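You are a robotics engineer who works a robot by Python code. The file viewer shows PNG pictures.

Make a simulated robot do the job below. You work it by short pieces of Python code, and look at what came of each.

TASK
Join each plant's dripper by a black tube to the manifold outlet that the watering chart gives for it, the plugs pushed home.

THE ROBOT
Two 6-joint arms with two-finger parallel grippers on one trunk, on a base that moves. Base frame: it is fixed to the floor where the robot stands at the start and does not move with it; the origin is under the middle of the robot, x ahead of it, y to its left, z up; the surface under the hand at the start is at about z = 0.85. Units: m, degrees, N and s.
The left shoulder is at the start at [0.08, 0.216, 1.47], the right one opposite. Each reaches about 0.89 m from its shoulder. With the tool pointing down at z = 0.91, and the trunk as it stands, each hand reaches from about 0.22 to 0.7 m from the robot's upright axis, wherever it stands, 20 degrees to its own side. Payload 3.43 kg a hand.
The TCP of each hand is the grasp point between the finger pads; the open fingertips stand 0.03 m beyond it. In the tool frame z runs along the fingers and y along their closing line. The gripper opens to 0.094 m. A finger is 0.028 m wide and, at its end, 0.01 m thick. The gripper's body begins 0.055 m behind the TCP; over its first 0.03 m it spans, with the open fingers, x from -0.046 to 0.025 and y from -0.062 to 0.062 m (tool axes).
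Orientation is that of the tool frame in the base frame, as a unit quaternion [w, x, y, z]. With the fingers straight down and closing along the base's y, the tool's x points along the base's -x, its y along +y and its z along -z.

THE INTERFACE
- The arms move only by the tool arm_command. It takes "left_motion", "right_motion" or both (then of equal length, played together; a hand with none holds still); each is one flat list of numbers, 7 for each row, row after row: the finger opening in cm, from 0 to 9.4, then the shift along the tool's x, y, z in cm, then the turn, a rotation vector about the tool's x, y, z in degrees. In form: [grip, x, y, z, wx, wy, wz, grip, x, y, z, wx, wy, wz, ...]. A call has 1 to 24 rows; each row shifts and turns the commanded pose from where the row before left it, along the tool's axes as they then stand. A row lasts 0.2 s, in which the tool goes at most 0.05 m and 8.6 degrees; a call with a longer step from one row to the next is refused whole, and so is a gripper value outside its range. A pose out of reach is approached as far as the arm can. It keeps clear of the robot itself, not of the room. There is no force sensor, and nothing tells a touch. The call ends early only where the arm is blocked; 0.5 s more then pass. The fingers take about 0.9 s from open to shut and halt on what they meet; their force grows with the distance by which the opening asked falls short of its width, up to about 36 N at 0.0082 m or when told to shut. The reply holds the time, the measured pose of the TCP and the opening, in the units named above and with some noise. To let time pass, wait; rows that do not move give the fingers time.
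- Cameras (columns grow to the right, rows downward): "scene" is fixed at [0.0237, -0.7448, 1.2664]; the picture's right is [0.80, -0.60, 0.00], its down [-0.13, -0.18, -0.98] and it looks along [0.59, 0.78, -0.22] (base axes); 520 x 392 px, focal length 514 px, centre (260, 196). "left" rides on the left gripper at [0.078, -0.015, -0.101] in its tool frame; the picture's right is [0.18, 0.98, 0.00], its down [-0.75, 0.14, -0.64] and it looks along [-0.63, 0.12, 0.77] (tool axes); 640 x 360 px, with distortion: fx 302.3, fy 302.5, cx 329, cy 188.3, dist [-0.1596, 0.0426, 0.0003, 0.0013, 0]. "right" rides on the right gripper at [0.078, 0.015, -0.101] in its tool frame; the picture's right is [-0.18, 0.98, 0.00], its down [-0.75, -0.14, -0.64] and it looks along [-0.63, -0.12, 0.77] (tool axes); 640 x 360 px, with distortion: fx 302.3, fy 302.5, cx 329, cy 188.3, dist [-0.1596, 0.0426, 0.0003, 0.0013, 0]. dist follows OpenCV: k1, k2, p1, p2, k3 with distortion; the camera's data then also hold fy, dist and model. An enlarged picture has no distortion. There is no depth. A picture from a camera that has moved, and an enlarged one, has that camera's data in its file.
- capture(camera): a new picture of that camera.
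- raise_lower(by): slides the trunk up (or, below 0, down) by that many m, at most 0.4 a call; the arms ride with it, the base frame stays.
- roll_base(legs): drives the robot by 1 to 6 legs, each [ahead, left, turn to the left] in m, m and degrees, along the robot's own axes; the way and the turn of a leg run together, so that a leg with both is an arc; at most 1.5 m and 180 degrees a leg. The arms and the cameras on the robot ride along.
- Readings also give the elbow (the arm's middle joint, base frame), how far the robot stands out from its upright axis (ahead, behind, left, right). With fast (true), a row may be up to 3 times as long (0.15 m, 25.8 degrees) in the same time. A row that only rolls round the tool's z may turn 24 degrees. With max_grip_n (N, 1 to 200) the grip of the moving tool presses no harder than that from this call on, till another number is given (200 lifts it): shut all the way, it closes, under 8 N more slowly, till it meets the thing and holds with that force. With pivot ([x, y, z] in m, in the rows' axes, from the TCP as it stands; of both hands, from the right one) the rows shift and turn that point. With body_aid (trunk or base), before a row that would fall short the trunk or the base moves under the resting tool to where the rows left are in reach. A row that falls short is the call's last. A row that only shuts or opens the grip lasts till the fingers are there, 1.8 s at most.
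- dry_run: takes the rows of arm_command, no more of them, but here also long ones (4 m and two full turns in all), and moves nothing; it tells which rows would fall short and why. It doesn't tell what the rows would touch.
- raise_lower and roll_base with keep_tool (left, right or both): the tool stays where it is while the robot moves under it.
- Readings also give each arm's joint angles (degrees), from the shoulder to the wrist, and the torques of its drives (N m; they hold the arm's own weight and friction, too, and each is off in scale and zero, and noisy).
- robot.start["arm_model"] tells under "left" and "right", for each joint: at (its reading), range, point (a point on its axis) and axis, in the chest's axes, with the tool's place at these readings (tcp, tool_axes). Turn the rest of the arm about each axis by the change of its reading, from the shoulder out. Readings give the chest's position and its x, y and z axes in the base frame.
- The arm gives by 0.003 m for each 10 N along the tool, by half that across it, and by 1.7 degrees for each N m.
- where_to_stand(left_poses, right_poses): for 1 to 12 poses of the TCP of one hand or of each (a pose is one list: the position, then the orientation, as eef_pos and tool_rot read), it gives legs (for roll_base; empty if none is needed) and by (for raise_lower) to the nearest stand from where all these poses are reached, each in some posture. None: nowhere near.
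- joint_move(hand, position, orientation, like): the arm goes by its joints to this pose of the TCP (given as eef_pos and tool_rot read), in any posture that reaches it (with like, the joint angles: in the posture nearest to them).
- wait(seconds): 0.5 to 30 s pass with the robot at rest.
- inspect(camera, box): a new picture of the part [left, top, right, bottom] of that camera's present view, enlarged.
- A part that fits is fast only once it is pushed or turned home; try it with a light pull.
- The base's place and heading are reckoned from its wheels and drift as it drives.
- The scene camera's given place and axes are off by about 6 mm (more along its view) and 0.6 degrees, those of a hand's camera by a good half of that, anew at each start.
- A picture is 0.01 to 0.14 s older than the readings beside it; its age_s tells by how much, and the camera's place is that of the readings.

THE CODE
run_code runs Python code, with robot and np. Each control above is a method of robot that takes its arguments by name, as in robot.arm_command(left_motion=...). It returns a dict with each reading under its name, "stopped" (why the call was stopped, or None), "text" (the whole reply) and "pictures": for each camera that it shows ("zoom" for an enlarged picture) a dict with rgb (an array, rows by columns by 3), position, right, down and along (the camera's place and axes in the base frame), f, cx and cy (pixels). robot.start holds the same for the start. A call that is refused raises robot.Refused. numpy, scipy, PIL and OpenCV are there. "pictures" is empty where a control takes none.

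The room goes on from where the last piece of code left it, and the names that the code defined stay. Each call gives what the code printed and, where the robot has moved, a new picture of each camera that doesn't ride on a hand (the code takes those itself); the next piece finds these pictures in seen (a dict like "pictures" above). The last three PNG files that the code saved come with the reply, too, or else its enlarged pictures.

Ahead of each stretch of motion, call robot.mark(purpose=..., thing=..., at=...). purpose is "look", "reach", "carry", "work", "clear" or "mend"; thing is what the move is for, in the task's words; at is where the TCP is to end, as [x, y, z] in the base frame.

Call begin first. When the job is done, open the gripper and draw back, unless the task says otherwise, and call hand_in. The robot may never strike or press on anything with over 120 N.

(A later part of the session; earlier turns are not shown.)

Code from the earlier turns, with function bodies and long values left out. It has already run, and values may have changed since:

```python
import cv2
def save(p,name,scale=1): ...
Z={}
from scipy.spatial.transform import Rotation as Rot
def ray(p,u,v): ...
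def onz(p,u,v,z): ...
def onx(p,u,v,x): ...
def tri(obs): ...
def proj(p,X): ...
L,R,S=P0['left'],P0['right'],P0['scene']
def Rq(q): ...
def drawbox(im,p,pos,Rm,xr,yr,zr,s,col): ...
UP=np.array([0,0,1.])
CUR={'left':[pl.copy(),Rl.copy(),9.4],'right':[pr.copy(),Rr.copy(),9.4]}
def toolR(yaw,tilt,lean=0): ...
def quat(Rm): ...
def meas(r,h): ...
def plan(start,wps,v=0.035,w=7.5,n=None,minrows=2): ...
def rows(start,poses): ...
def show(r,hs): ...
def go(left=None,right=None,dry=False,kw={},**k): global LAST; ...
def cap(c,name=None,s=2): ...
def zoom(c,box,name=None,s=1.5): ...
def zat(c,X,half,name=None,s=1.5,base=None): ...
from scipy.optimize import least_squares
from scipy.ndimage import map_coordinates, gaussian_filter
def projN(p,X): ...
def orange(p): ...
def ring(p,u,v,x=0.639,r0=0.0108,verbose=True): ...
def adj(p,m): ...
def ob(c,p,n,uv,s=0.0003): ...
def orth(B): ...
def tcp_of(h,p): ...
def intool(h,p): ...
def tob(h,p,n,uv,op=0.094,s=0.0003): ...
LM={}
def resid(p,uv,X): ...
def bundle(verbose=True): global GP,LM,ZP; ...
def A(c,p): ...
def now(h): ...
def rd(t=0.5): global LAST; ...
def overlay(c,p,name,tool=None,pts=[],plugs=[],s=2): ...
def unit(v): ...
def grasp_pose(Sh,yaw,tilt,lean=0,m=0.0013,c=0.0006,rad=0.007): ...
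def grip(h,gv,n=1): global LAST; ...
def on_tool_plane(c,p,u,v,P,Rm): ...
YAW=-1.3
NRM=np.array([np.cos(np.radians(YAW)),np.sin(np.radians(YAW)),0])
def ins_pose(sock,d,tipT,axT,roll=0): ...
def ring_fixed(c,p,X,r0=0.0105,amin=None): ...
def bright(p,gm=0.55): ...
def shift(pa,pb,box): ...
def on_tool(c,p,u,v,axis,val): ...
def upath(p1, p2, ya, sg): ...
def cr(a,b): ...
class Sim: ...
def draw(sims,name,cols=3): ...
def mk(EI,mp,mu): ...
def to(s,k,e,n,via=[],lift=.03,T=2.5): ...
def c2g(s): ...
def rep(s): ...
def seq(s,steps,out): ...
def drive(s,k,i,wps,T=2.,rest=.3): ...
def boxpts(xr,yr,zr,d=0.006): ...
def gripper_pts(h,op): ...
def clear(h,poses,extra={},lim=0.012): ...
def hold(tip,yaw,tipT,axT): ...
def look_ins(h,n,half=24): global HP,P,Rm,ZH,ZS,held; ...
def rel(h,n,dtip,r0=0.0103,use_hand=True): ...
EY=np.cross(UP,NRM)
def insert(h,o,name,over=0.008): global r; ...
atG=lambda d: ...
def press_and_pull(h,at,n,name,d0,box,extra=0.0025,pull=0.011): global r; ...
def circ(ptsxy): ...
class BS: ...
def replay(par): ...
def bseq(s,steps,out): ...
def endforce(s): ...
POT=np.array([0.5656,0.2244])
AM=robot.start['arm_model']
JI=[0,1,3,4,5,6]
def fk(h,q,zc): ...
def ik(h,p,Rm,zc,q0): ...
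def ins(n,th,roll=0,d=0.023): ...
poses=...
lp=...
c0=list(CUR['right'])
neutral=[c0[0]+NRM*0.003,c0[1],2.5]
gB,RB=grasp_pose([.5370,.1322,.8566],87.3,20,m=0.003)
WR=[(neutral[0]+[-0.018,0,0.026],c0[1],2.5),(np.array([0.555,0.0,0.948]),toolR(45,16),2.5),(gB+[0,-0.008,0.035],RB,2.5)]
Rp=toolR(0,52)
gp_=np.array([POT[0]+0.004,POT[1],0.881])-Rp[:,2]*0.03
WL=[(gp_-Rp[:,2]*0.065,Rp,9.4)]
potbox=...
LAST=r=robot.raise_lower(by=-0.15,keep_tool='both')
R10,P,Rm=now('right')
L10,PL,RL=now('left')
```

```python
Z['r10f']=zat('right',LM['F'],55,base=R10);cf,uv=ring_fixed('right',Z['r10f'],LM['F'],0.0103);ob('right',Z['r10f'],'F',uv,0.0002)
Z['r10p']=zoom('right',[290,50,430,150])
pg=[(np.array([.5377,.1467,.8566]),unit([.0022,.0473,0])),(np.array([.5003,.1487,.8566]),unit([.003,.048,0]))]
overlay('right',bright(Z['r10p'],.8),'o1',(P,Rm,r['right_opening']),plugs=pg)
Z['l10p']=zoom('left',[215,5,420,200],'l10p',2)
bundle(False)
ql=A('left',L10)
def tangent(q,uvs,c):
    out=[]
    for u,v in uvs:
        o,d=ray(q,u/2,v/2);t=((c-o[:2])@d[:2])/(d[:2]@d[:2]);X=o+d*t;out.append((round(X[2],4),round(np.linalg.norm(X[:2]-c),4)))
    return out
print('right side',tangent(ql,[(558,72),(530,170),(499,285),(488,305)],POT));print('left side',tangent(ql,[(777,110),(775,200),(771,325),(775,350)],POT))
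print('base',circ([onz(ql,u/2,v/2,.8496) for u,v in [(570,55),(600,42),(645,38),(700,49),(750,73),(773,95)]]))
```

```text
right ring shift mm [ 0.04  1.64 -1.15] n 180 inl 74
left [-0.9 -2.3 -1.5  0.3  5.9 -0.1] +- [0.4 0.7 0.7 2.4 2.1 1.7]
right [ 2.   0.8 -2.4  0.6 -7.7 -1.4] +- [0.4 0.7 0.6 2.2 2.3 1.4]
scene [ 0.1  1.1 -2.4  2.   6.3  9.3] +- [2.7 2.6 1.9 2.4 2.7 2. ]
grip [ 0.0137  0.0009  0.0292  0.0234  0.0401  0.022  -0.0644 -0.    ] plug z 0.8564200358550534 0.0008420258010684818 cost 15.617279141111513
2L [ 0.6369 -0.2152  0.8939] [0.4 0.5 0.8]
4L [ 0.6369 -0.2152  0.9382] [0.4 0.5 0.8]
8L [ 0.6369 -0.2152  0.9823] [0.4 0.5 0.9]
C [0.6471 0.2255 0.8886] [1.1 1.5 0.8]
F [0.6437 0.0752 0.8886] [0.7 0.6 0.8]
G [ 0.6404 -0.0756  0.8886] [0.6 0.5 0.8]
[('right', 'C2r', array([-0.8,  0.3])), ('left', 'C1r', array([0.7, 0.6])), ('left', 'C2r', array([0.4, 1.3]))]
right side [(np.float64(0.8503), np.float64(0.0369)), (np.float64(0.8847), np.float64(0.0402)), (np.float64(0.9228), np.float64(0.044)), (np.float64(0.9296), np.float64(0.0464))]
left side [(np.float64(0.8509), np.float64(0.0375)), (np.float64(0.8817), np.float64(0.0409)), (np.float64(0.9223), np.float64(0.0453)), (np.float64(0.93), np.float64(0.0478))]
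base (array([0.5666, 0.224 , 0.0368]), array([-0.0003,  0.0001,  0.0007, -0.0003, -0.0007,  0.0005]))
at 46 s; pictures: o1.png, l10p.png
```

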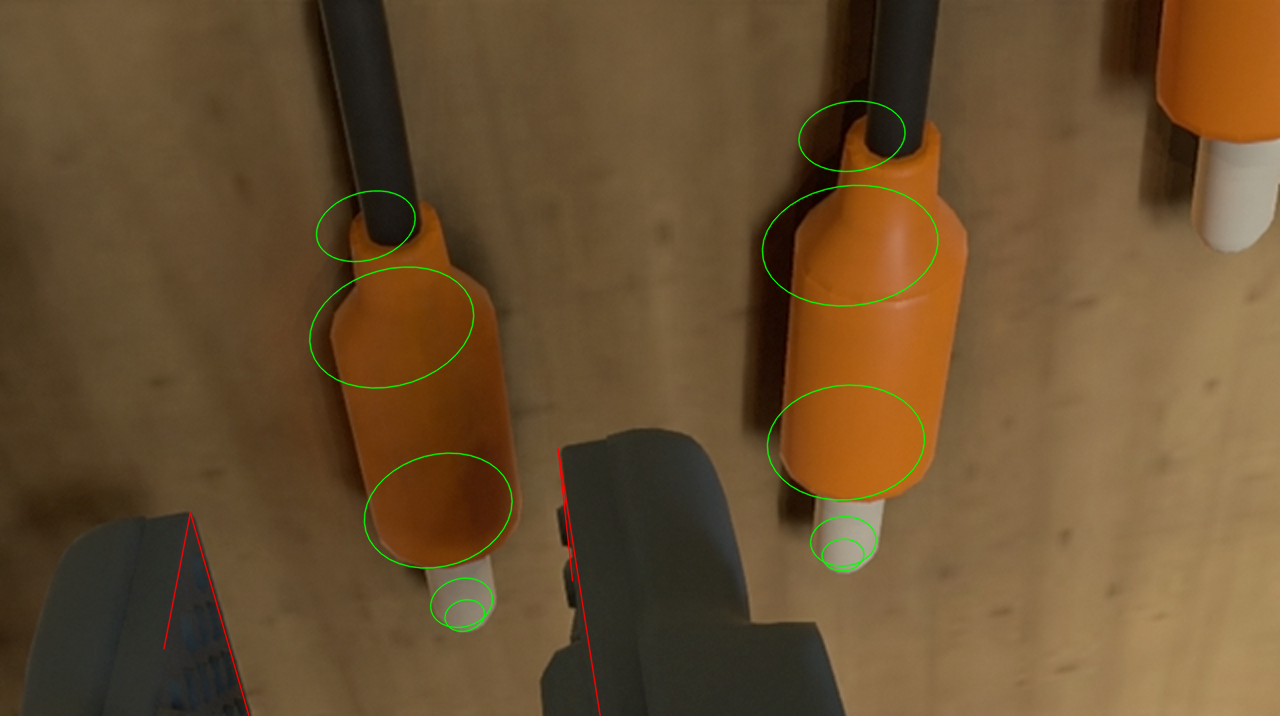

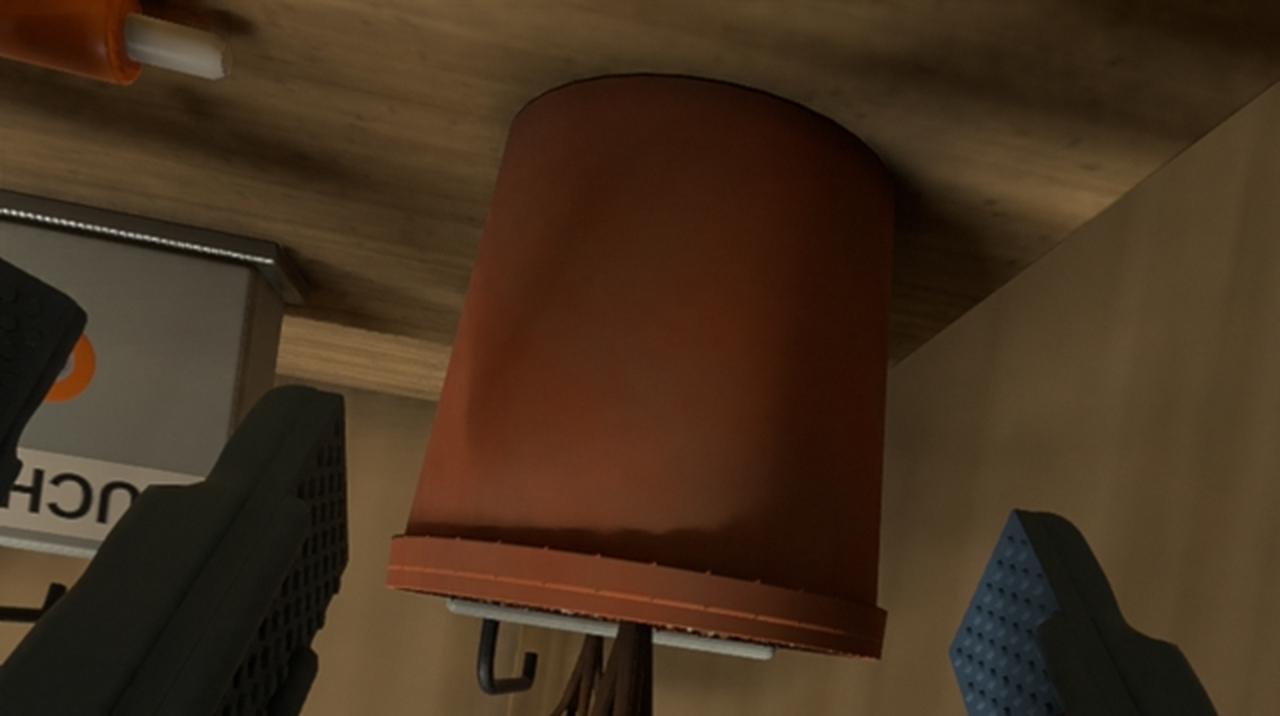

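```python
PROF=np.array([[-.0146,0],[-.0146,.0055],[-.0160,.00685],[-.0377,.00685],[-.0422,.0038],[-.0484,.0035],[-.0484,0]])
def sdf_plug(X,tip,a):
    d=X-tip;s_=d@a;r_=np.linalg.norm(d-s_[...,None]*a,axis=-1);Pq=np.stack([s_,r_],-1);best=np.full(s_.shape,9.)
    for p0,p1 in zip(PROF[:-1],PROF[1:]):
        e=p1-p0;t=np.clip((Pq-p0)@e/(e@e),0,1);best=np.minimum(best,np.linalg.norm(Pq-p0-t[...,None]*e,axis=-1))
    ins_=(s_<PROF[0,0])&(s_>PROF[-1,0])&(r_<np.interp(-s_,-PROF[1:-1,0],PROF[1:-1,1]));return np.where(ins_,-best,best)
def contour_rays(c,p,X):
    q=A(c,p);a=gaussian_filter(np.asarray(p['rgb'],float),(.8,.8,0));m=(((a[...,0]-a[...,1])/(a[...,0]+8)>0.36)&(a[...,0]>45)).astype(np.uint8)
    m=cv2.morphologyEx(m,cv2.MORPH_CLOSE,np.ones((5,5),np.uint8));cs,_=cv2.findContours(m,cv2.RETR_EXTERNAL,cv2.CHAIN_APPROX_NONE);uv=projN(q,X)[0]
    cc=max(cs,key=lambda k:cv2.pointPolygonTest(k,(float(uv[0]),float(uv[1])),True))[:,0].astype(float)+.5;H,W=m.shape
    cc=cc[(cc.min(1)>2)&(cc[:,0]<W-2)&(cc[:,1]<H-2)];cc=cc[::max(1,len(cc)//150)]
    D=(cc[:,:1]-q['cx'])/q['f']*q['right']+(cc[:,1:]-q['cy'])/q['f']*q['down']+q['along'];return q['position'],D/np.linalg.norm(D,axis=1)[:,None]
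def fit_plug(views,tip,yaw,free_z=False):
    def un(w):
        y,pt=np.radians(w[2]),np.radians(w[4] if free_z else 0);return np.array([w[0],w[1],w[3] if free_z else .8565]),np.array([np.cos(y)*np.cos(pt),np.sin(y)*np.cos(pt),np.sin(pt)])
    w0=np.array([tip[0],tip[1],yaw,.8565,0]);t0,a0=un(w0);Rs=[contour_rays(c,p,t0-a0*.027) for c,p in views]
    def f(w):
        t,a=un(w);o_=[]
        for o,D in Rs:
            rg=((t-a*.03-o)@D.T)[:,None]+np.linspace(-.02,.02,81);o_.append(sdf_plug(o+rg[...,None]*D[:,None],t,a).min(1))
        return np.r_[np.concatenate(o_),(w[3]-.8565)*.05,w[4]*1e-5]
    for fs in(.002,.0003):
        s=least_squares(f,w0,x_scale=[1e-3,1e-3,1,1e-3,1],loss='cauchy',f_scale=fs,diff_step=None);w0=s.x
    t,a=un(w0);print('plug tip',t,'yaw',round(w0[2],1),'pitch',round(w0[4],1),'inliers',(abs(s.fun)<.0004).mean().round(2));return t,a,w0[2]
tB,aB,yB=fit_plug([('right',Z['r10p'])],[.5377,.1467],85)
t1,a1,y1=fit_plug([('right',Z['r10p'])],[.5,.1487],83)
overlay('right',bright(Z['r10p'],.8),'o1',(P,Rm,r['right_opening']),plugs=[(tB,aB),(t1,a1)])
```

```text
plug tip [0.5379 0.1475 0.8565] yaw 84.4 pitch 0.0 inliers 0.53
plug tip [0.5004 0.1498 0.8565] yaw 82.4 pitch 0.0 inliers 0.82
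at 46 s; pictures: o1.png
```

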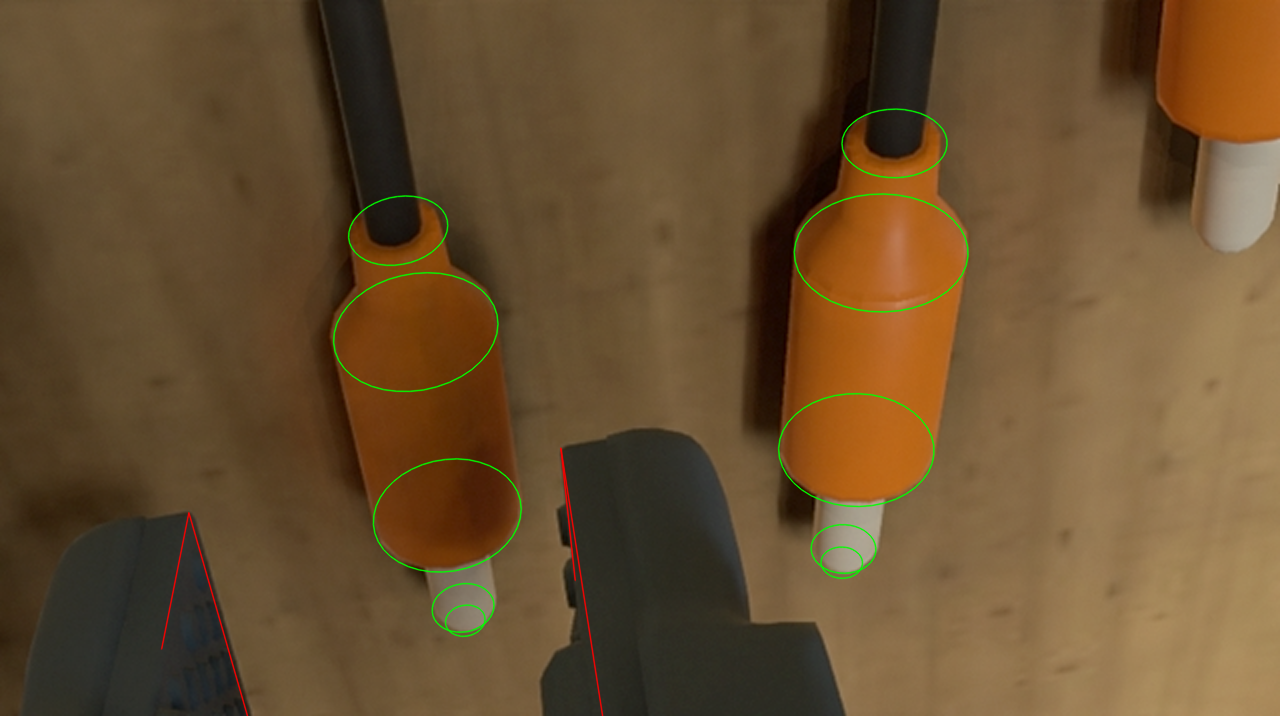

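```python
POT=np.array([0.566,0.2248])
gB,RB=grasp_pose(tB-aB*.0145,yB,17,m=0.005);eR=P-CUR['right'][0];eR[2]=0
gp_=np.array([POT[0]+0.005,POT[1],0.881])-Rp[:,2]*0.03;eL=PL-CUR['left'][0];eL[[0,2]]=0
robot.mark(purpose='reach',thing='plug of the second tube (right hand) and the pot before the Camellia dripper (left hand)',at=[float(x) for x in gB])
r=go(left=[(gp_-eL,Rp,9.4)],right=[(gB-eR+[0,0,0.016],RB,2.5),(gB-eR,RB,2.5)],v=0.012)
L11,PL,RL=now('left');save(L11,'l11.png',2)
R11,P,Rm=now('right');Z['r11p']=zoom('right',[270,85,390,195]);overlay('right',bright(Z['r11p'],.7),'o1',(P,Rm,r['right_opening']),plugs=[(tB,aB)])
print('base',circ([onz(A('left',L11),*proj(A('left',L11),[POT[0]+.037*np.cos(t),POT[1]+.037*np.sin(t),.8496]),.8496) for t in(2.5,3,3.5)]))
overlay('left',bright(L11,.75),'l11',pts=[[POT[0]+rr*np.cos(t),POT[1]+rr*np.sin(t),z] for t in np.linspace(1.6,4.7,9) for rr,z in[(.037,.8496),(.047,.93)]])
```

```text
left t 48.0 pos [0.5477 0.2229 0.9005] err mm [ 0.3403 -0.7044  1.0302] rot err [-0.16 -0.21 -0.2 ] open 0.094 j [1.7, -6.9, 0.0, 116.0, 1.8, -56.9, -2.0] tq [0.63, 7.15, 1.39, 8.96, -0.18, 0.92, -0.02]
right t 48.0 pos [0.5353 0.1044 0.8834] err mm [ 1.5724 -0.9702  1.304 ] rot err [0.03 0.24 0.18] open 0.0254 j [-30.1, 28.6, 0.0, 78.8, 14.0, -97.2, -51.4] tq [-0.31, 17.36, 0.16, 6.17, 0.19, 0.42, -0.01]
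left now [0.5475 0.2234 0.8996] err [ 0.12 -0.24  0.18] [-0.08 -0.35 -0.06]
right now [0.5355 0.1062 0.8815] err [ 1.75  0.85 -0.63] [-0.02  0.05  0.12]
base (array([0.566 , 0.2248, 0.037 ]), array([0., 0., 0.]))
at 48 s; pictures: scene, o1.png, l11.png
```

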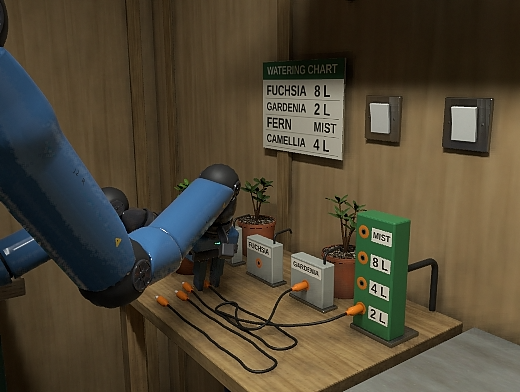

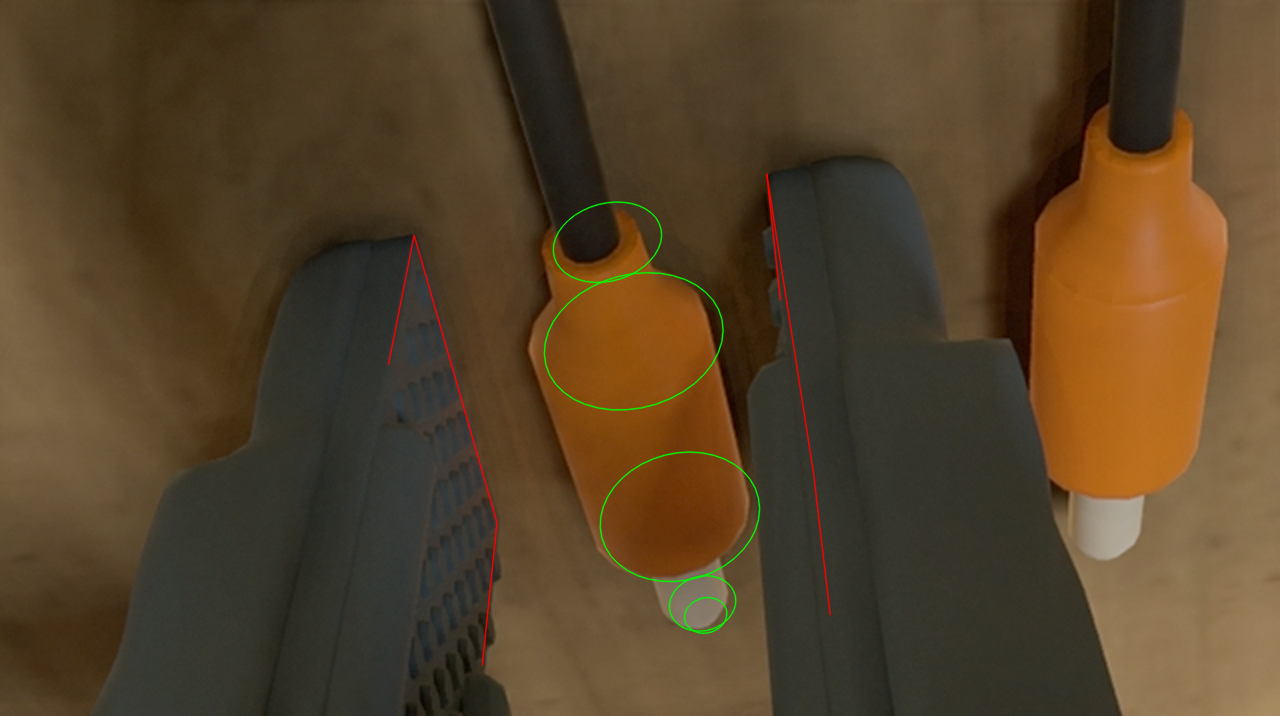

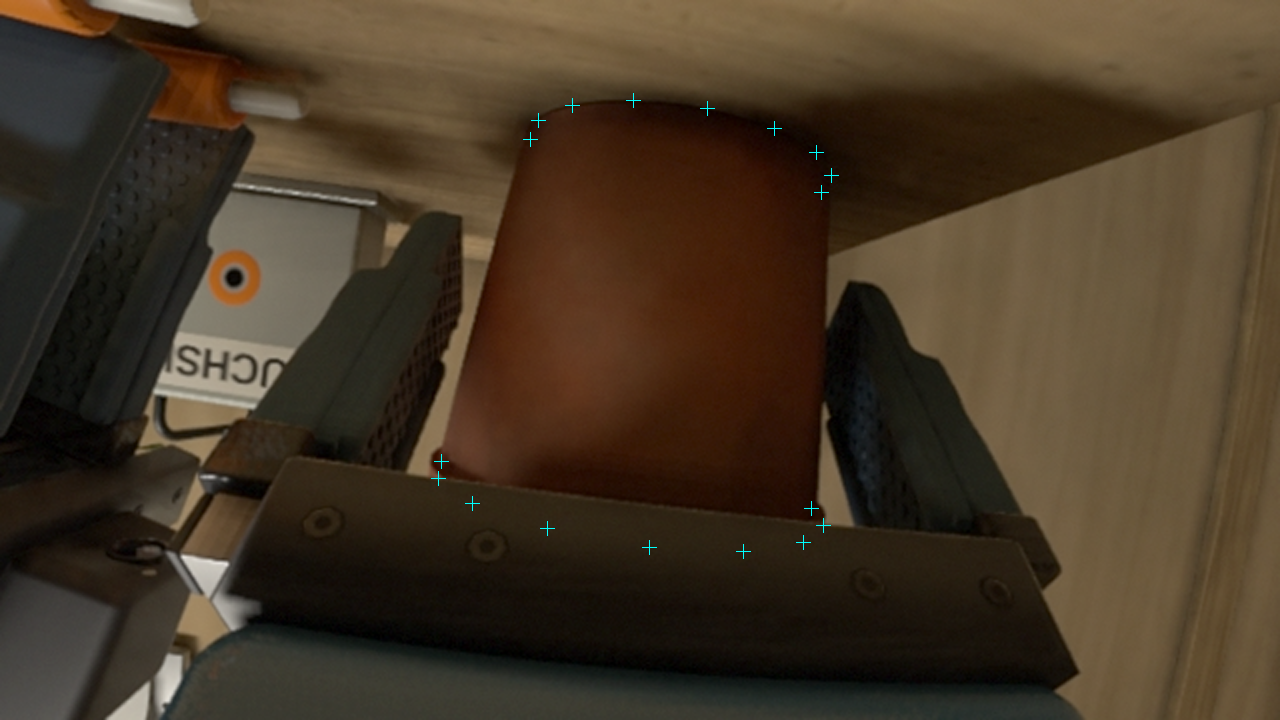

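```python
LAST=r=robot.arm_command(left_motion=[0,0,0,0,0,0,0],right_motion=[0,0,0,0,0,0,0]);CUR['left'][2]=CUR['right'][2]=0
r=rd();show(r,['left','right'])
L12,PL,RL=now('left');overlay('left',bright(L12,.75),'l11',pts=[[POT[0]+rr*np.cos(t),POT[1]+rr*np.sin(t),z] for t in np.linspace(1.6,4.7,9) for rr,z in[(.037,.8496),(.047,.93)]])
R12,P,Rm=now('right');op=r['right_opening']
axT=Rm.T@unit([*(-Rm[:2,0]),0]);tipT=Rm.T@(tB-P);tipT[1]=0;print(tipT,axT)
Z['r12p']=zoom('right',[270,85,390,195]);overlay('right',bright(Z['r12p'],.65),'o1',(P,Rm,op),plugs=[(P+Rm@tipT,Rm@axT)])
Z['l12p']=zat('left',tB-aB*.02,60,base=L12);overlay('left',bright(Z['l12p'],.65),'o2',(P,Rm,op),plugs=[(P+Rm@tipT,Rm@axT)])
Z['l12f']=zat('left',LM['F'],50,base=L12);cf,uv=ring_fixed('left',Z['l12f'],LM['F'],0.0103);ob('left',Z['l12f'],'F',uv,0.0002)
```

```text
left t 49.7 pos [0.5477 0.2229 0.9004] err mm [ 0.3403 -0.7044  0.9302] rot err [-0.16 -0.21 -0.2 ] open 0.0875 j [1.7, -6.9, 0.0, 116.0, 1.9, -56.9, -2.1] tq [1.1, 6.93, 1.22, 8.13, -0.23, 0.87, -0.06]
right t 49.7 pos [0.5354 0.1043 0.8834] err mm [ 1.6724 -1.0702  1.304 ] rot err [0.03 0.24 0.18] open 0.0122 j [-30.1, 28.6, 0.0, 78.7, 14.0, -97.1, -51.4] tq [-0.25, 17.25, 0.12, 6.66, 0.33, 0.07, 0.04]
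left now [0.5475 0.2234 0.8995] err [ 0.13 -0.23  0.03] [-0.06 -0.37 -0.1 ]
right now [0.5356 0.1061 0.8814] err [ 1.9   0.74 -0.73] [-0.03  0.02  0.11]
[-0.0324  0.      0.0359] [-0.9565 -0.0001  0.2918]
left ring shift mm [-0.03 -1.45  1.87] n 180 inl 131
at 50 s; pictures: scene, l11.png, o1.png, o2.png
```

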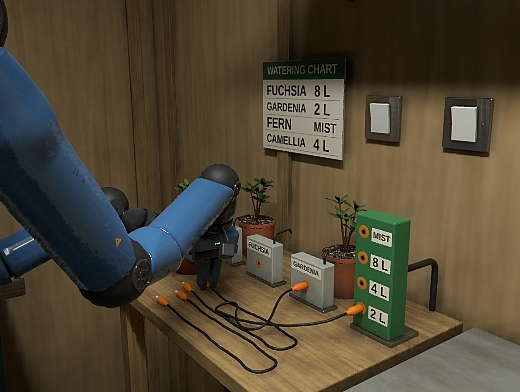

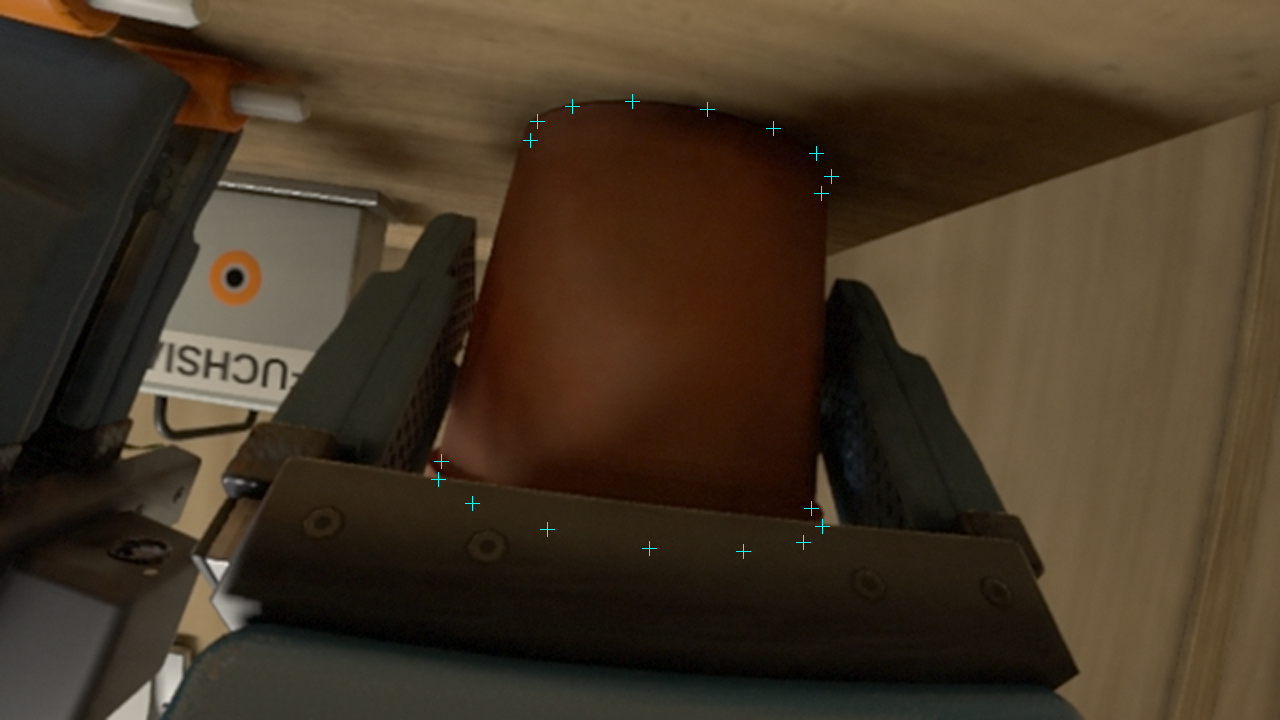

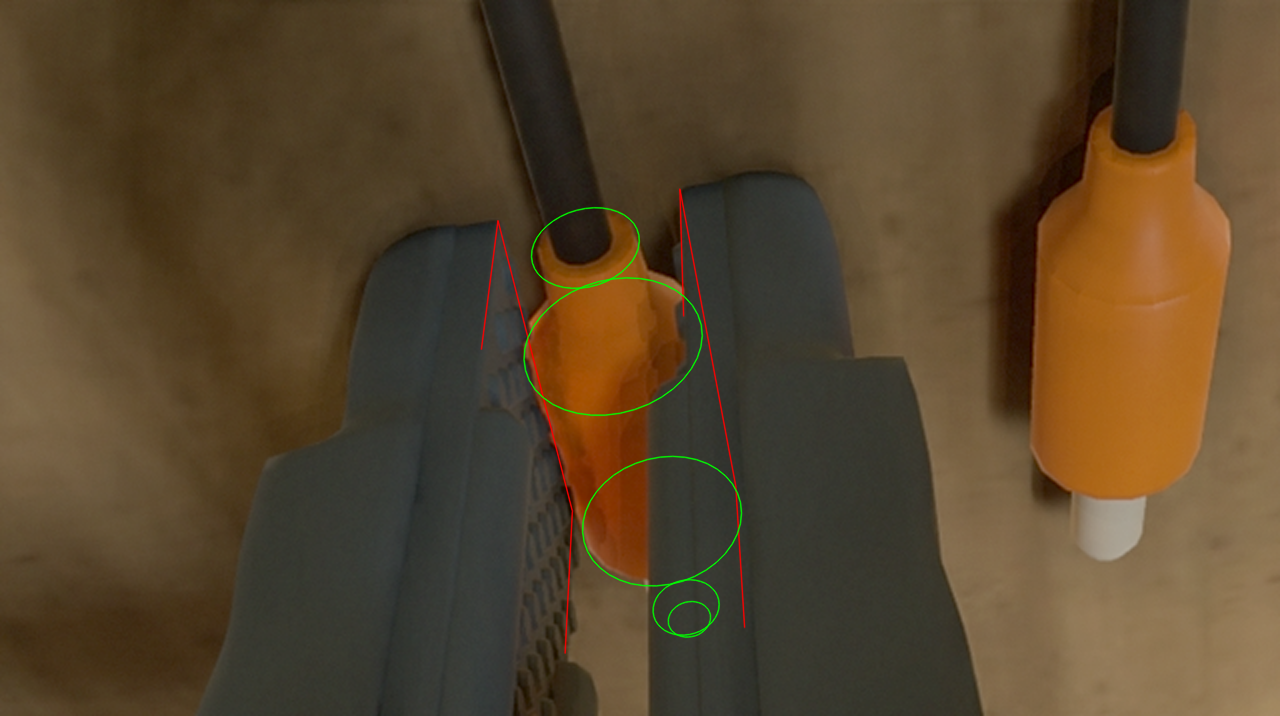

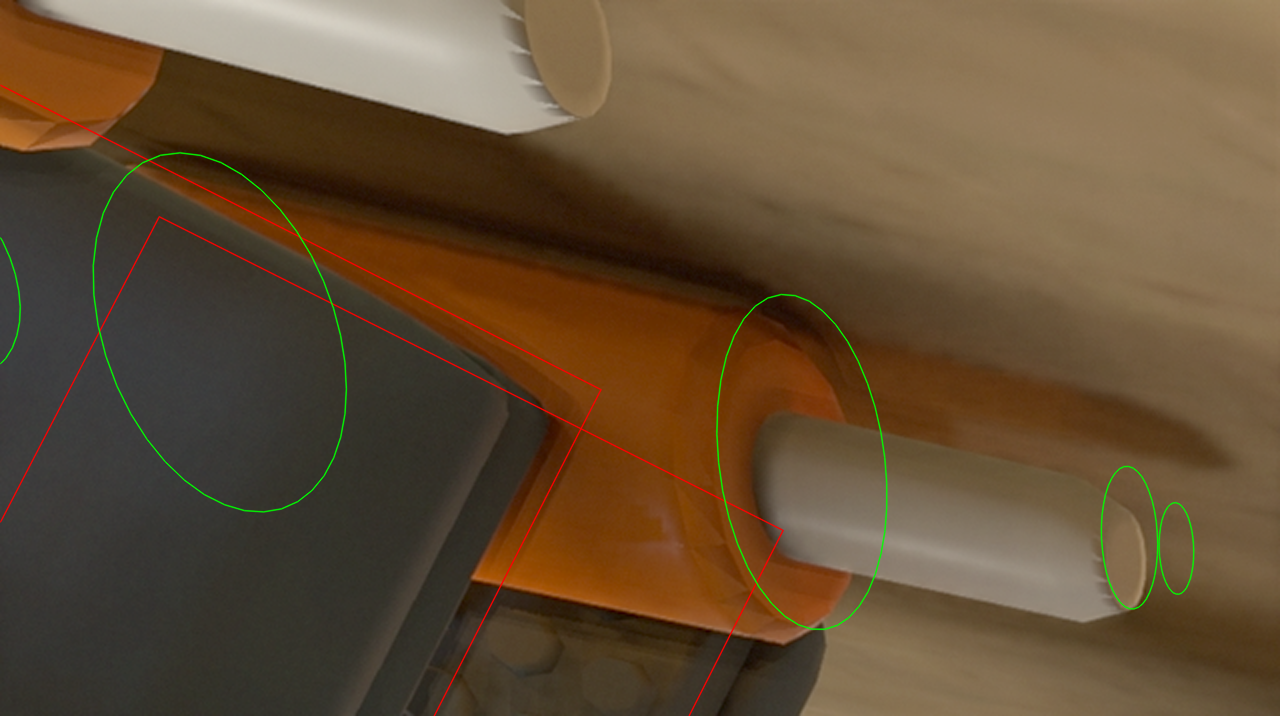

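```python
tipT=tipT+Rm.T@np.array([0,0,-0.0007])
print('bench corner',tri([(A('right',R10),1232/2,358/2),(A('scene',S if False else seen['scene']),24,290)]))
cl=list(CUR['left']);c0=list(CUR['right']);POTGRIP=list(cl)
WL=[(cl[0]+[-0.004,0.004,0.02],cl[1],0),(np.array([0.49,0.41,0.93]),toolR(20,52),0)]
_=go(left=WL,dry=True)
for roll in(8,12):
    pc,Rc=ins_pose(LM['C'],0.025,tipT,axT,roll);print(ik('right',pc,Rc,1.32,[-40,50,40,0,-70,45])[:2])
```

```text
bench corner (array([0.2341, 0.3301, 0.8456]), array([0.0052, 0.0052]))
8 rows: every row is in reach
(array([-40.043 ,  57.0208,  31.3546,  -5.6516, -70.5127,  43.5946]), np.float64(4.4299473131797963e-13))
(array([-39.004 ,  53.0915,  38.7376,  -2.2459, -71.2777,  42.4436]), np.float64(1.4050946557399374e-13))
at 50 s; pictures: scene
```

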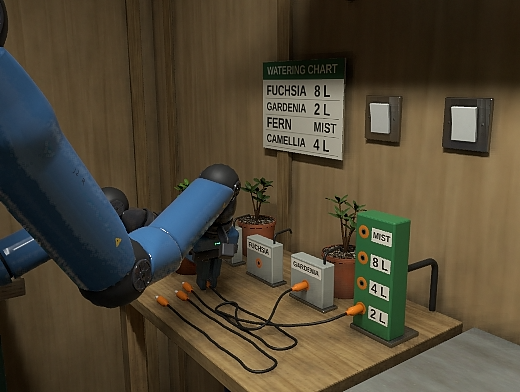

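```python
robot.mark(purpose='carry',thing='pot that blocks the Camellia dripper, held aside',at=[0.49,0.41,0.93])
r=go(left=[(cl[0]+[-0.008,0.015,0.02],toolR(2,52),0)],v=0.012)
L13=cap('left');print('pot shift in the hand picture',shift(L12,L13,(215,120,300,235)),shift(L12,L13,(370,150,425,262)))
save(bright(L13,.75),'l13.png',2)
```

```text
left t 51.8 pos [0.5411 0.2397 0.9205] err mm [1.7403 1.0956 1.0302] rot err [-0.19  0.05 -0.31] open 0.0875 j [3.6, -7.1, 0.0, 120.2, 1.7, -61.0, -1.9] tq [0.78, 10.33, 1.25, 11.55, -0.1, 2.11, -0.04]
pot shift in the hand picture (array([-0.0028,  0.1341], dtype=float32), 0.966) (array([0.0335, 0.0129], dtype=float32), 0.942)
at 52 s; pictures: scene, l13.png
```

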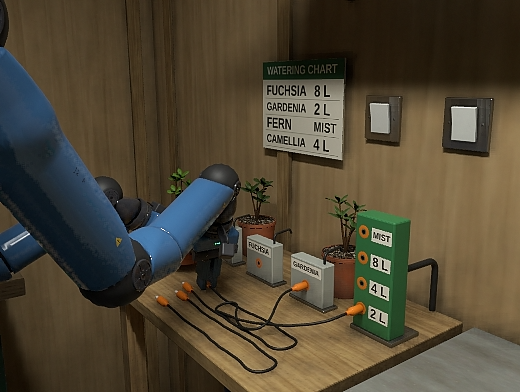

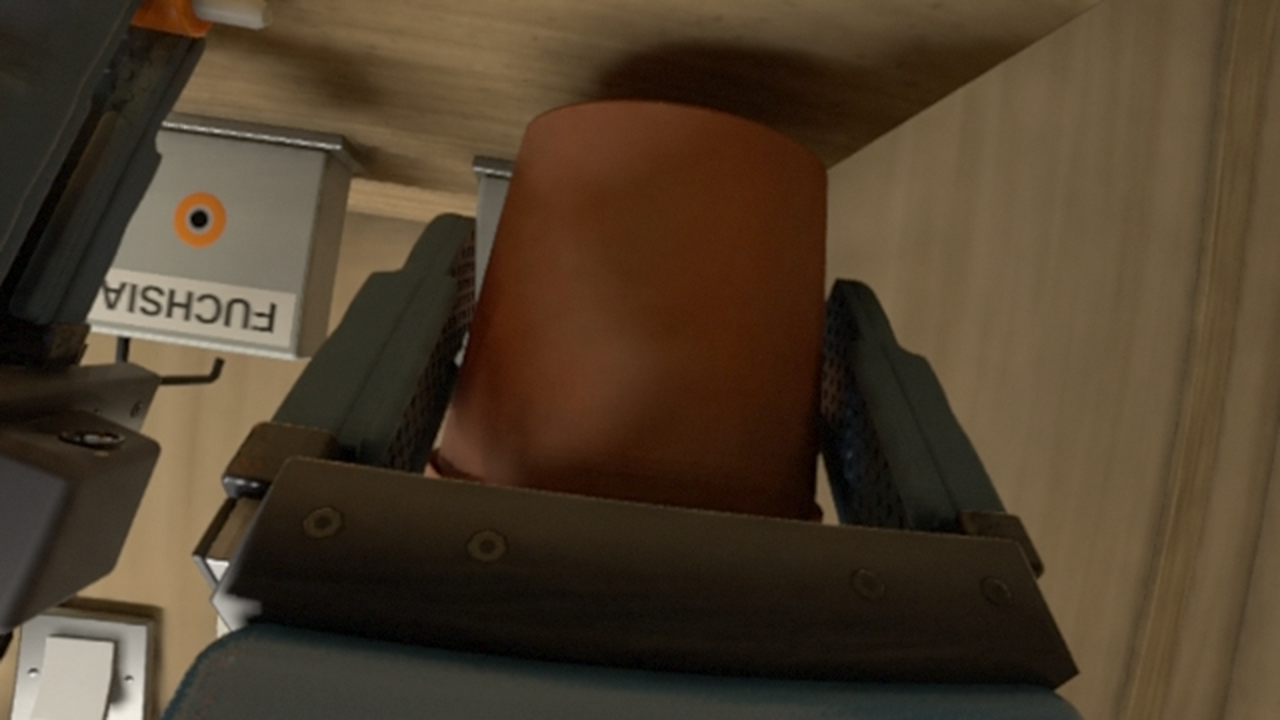

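```python
p1,Ri=ins_pose(LM['C'],-0.012,tipT,axT,8)
c0=list(CUR['right'])
WR=[(c0[0]+[0.002,0.008,0.022],c0[1],0),(np.array([0.563,0.18,0.92]),toolR(35,17,4),0),(p1,Ri,0)]
WL=[(np.array([0.49,0.41,0.93]),toolR(20,52),0)]
clear('right',plan(c0,WR))
robot.mark(purpose='carry',thing='plug of the second tube to the Camellia dripper, the pot held aside',at=[float(x) for x in p1])
r=go(left=WL,right=WR,v=0.025)
r=rd();show(r,['left','right'])
L14=cap('left','l14')
look_ins('right','C')
```

```text
clearances {} of 14
left t 55.8 pos [0.4891 0.4094 0.9295] err mm [-0.9 -0.6 -0.5] rot err [ 0.02  0.12 -0.12] open 0.0875 j [28.5, -7.7, 0.0, 122.6, 7.6, -63.4, -8.8] tq [0.68, 9.68, 1.34, 11.7, 0.09, 2.19, -0.04]
right t 55.8 pos [0.5952 0.2238 0.9143] err mm [1.5815 0.6105 0.3977] rot err [-0.14 -0.35 -0.11] open 0.0122 j [-42.4, 47.7, 0.0, 49.8, -6.4, -79.6, 45.1] tq [0.3, 22.66, 0.16, 7.53, -0.05, 0.35, 0.01]
left t 56.4 pos [0.4892 0.4095 0.9296] err mm [-0.8 -0.5 -0.4] rot err [ 0.02  0.12 -0.12] open 0.0875 j [28.5, -7.7, 0.0, 122.6, 7.6, -63.4, -8.8] tq [0.82, 10.24, 1.35, 11.38, 0.11, 2.14, -0.04]
right t 56.4 pos [0.5953 0.2239 0.9143] err mm [1.6815 0.7105 0.3977] rot err [-0.14 -0.35 -0.11] open 0.0122 j [-42.4, 47.7, 0.0, 49.8, -6.4, -79.6, 45.1] tq [0.03, 22.4, 0.24, 6.92, -0.06, 0.35, -0.03]
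right now [0.5961 0.2244 0.9128] err [ 2.45  1.26 -1.12] [-0.11 -0.25 -0.19]
tip-ring [-9.4232  1.3439 -0.9373]
at 56 s; pictures: scene, l14.png, o2.png, o1.png
```

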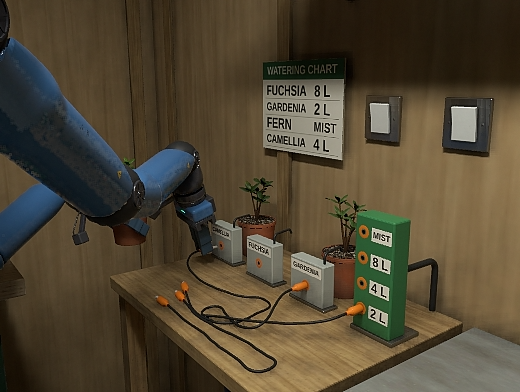

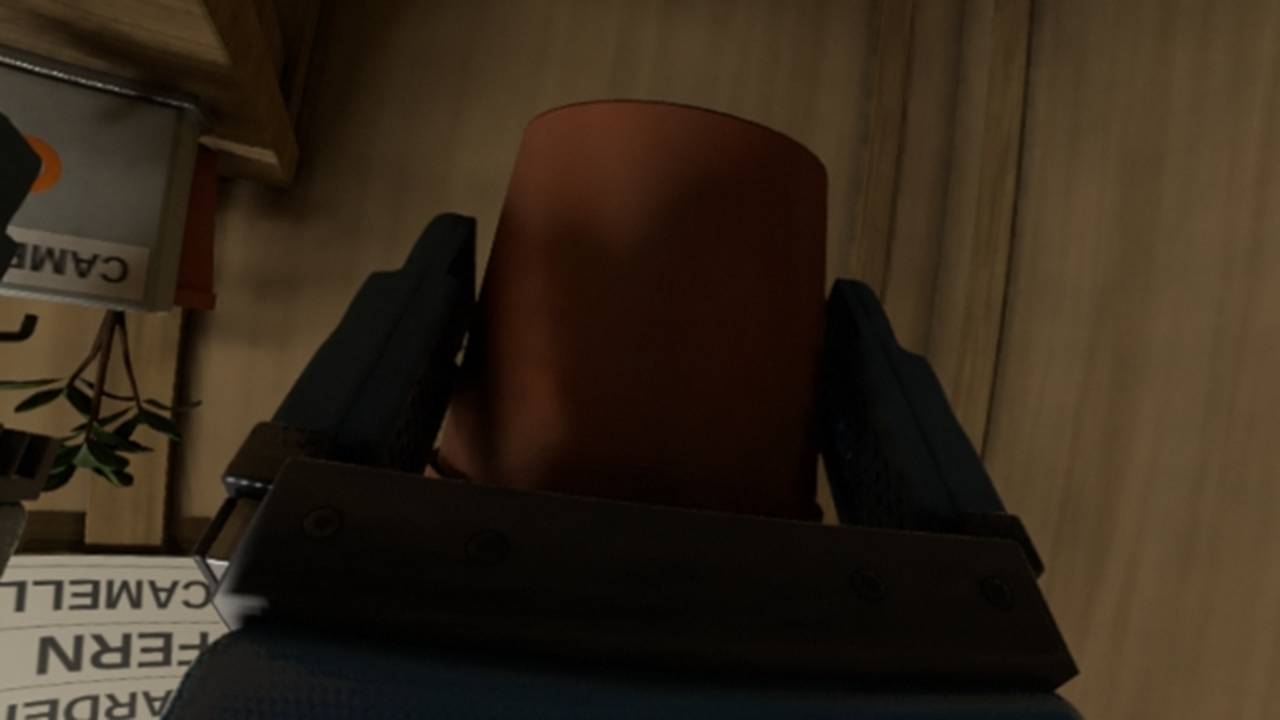

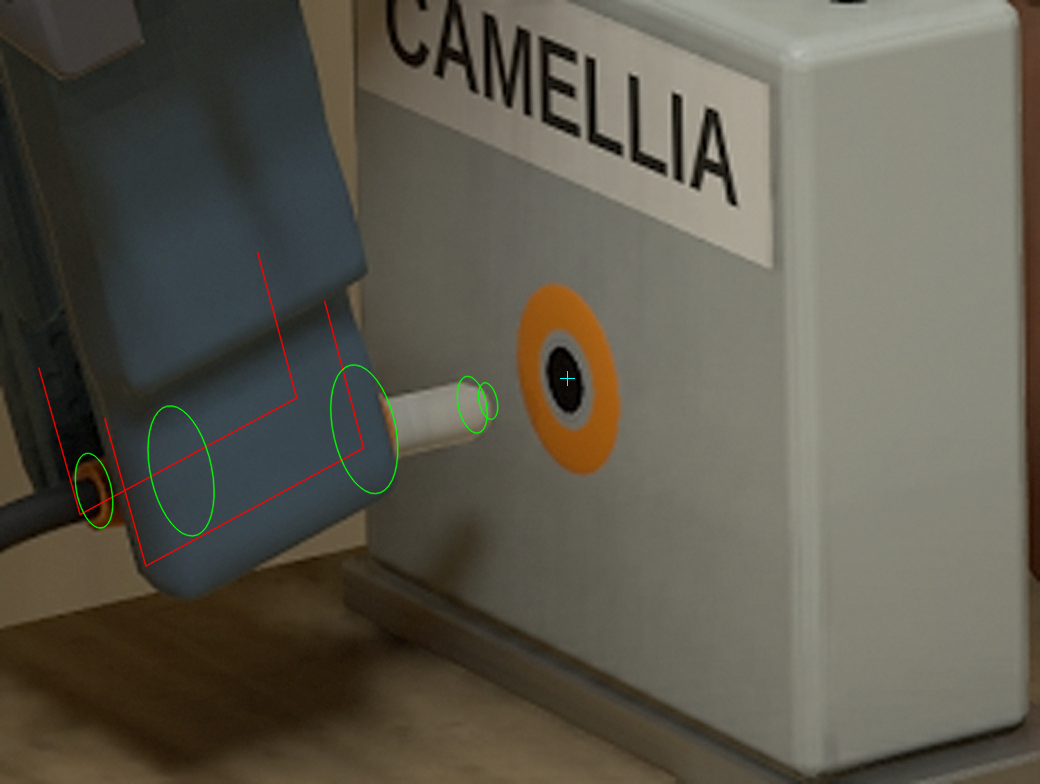

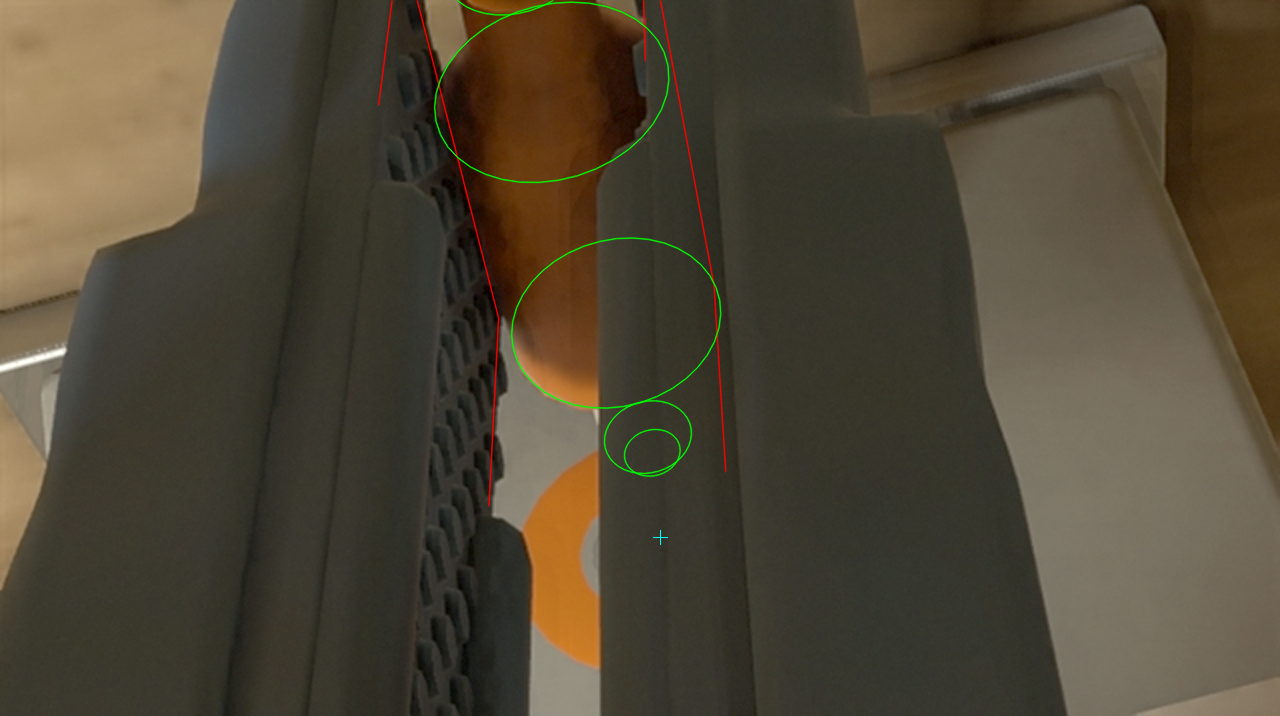

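```python
o=rel('right','C',(-7,7))
def insert(h,o,name,over=0.009):
    global r
    c0=list(CUR[h]);pm=meas(LAST,h)[0];tq0=LAST[h+'_joint torques'][5]
    base=c0[0]-o[1]*EY-o[2]*UP*1.1;at=lambda d:(base+NRM*(d-o[0]),c0[1],0)
    robot.mark(purpose='work',thing='push the plug home in '+name,at=[float(x) for x in at(0.0145)[0]])
    r=go(**{h:[at(max(o[0]*.45,-0.004)),at(0.007)]},v=0.005)
    d=(meas(r,h)[0]-pm)@NRM+o[0];dq=r[h+'_joint torques'][5]-tq0;print('depth mm',round(d*1000,1),'wrist torque change',round(dq,2))
    I=dict(at=at,pm=pm,o=o,tq0=tq0,h=h,name=name,ok=False)
    if d<0.003 or dq>1.5 or r['stopped']: print('CHECK ENTRY');return I
    r=go(**{h:[at(0.0145+over)]},v=0.005);r=rd();show(r,[h])
    d=(meas(r,h)[0]-pm)@NRM+o[0];print('depth mm',round(d*1000,1),'wrist torque change',round(r[h+'_joint torques'][5]-tq0,2))
    I['ok']=True;return I
if np.abs(o[1:]).max()<0.003:
    I=insert('right',o,'the Camellia dripper')
    look_ins('right','C')
```

```text
scene ring shift mm [-0.   -0.03  0.08] n 180 inl 107
right ring shift mm [-0.02 -0.81  1.03] n 67 inl 47
tip-hole along,left,up [-9.88  1.9  -1.85] res [ 0.1 -0.3 -0.3 -0.2 -0.4  0.8 -0.9]
right t 57.6 pos [0.6109 0.2225 0.9154] err mm [ 0.4491  1.5901 -0.5428] rot err [-0.03 -0.12 -0.07] open 0.0122 j [-41.2, 50.8, 0.0, 44.2, -5.8, -77.2, 44.0] tq [1.88, 24.83, 0.08, 7.85, -0.68, 1.0, 0.0]
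depth mm 5.7 wrist torque change 0.65
right t 58.8 pos [0.6202 0.2211 0.9169] err mm [-6.7467  0.5644  0.9572] rot err [-0.39  0.92  0.18] open 0.0122 j [-40.3, 55.0, 0.0, 35.8, -5.2, -73.9, 43.4] tq [6.35, 28.94, 0.43, 9.56, -1.89, 3.17, -0.01]
right t 59.3 pos [0.6206 0.2211 0.9169] err mm [-6.3467  0.5644  0.9572] rot err [-0.26  0.93  0.08] open 0.0122 j [-40.3, 55.1, 0.0, 35.7, -5.1, -74.0, 43.4] tq [6.51, 28.89, -0.18, 9.82, -2.03, 3.08, -0.08]
depth mm 15.5 wrist torque change 2.73
right now [0.6221 0.2219 0.9139] err [-4.83  1.37 -2.06] [-0.46  0.99  0.1 ]
tip-ring [16.0549 -1.1471 -0.7572]
at 59 s; pictures: scene, o2.png, o1.png
```

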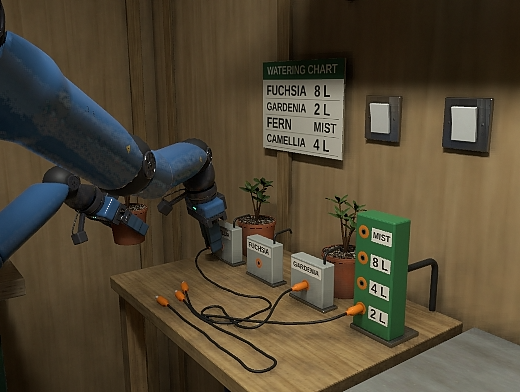

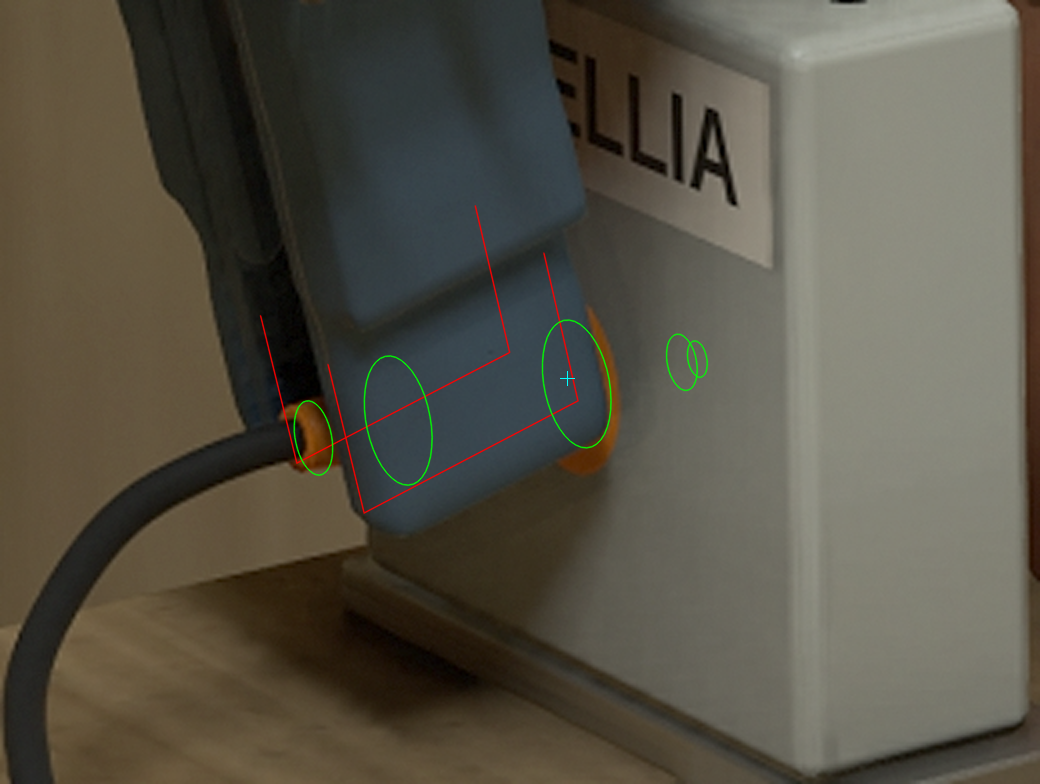

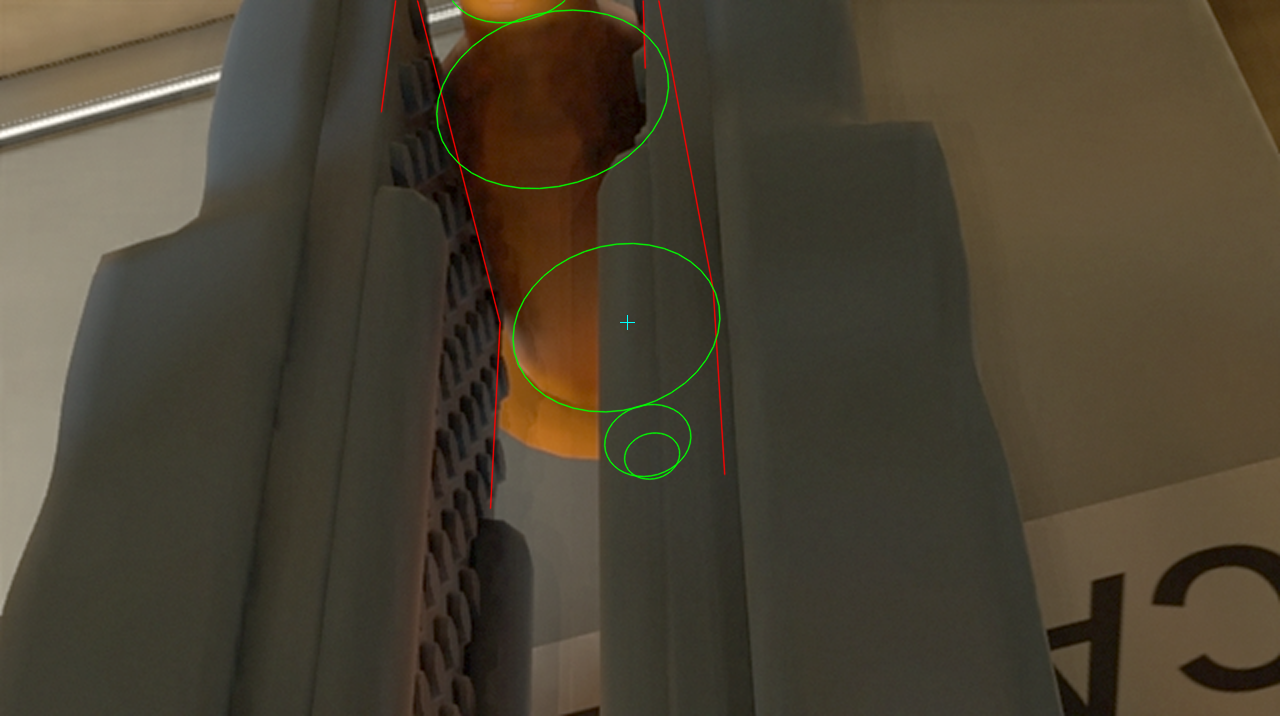

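```python
press_and_pull('right',I['at'],'C','the Camellia dripper',0.0235,(135,190,172,245),extra=0.002,pull=0.0115)
Z['sw']=zoom('scene',[135,235,305,365],'sw',2.2)
```

```text
right t 59.8 pos [0.6207 0.221  0.9158] err mm [-8.2462  0.5098 -0.1428] rot err [-0.37  1.27  0.09] open 0.0122 j [-40.3, 55.7, 0.0, 34.5, -5.1, -73.5, 43.4] tq [7.69, 30.06, 0.26, 10.34, -2.18, 3.89, -0.08]
pressed: moved mm 0.051557435610670756 (array([ 0.2025, -0.0349], dtype=float32), 0.986)
right t 60.9 pos [0.6213 0.2211 0.9146] err mm [ 5.8503  0.3035 -1.3428] rot err [ 0.09 -0.13 -0.06] open 0.0122 j [-40.7, 52.3, 0.0, 41.3, -5.8, -75.6, 43.7] tq [-1.61, 22.85, 0.21, 7.34, 0.26, -0.57, 0.03]
right t 61.4 pos [0.6209 0.2211 0.9146] err mm [ 5.4503  0.3035 -1.3428] rot err [ 0.09 -0.13 -0.06] open 0.0122 j [-40.7, 52.3, 0.0, 41.2, -5.9, -75.5, 43.7] tq [-1.54, 23.22, 0.04, 7.31, 0.39, -0.63, 0.12]
pulled: moved mm -0.23748362054161465 (array([-0.9325,  3.5118], dtype=float32), 0.972)
at 61 s; pictures: scene, o2.png, sw.png
```

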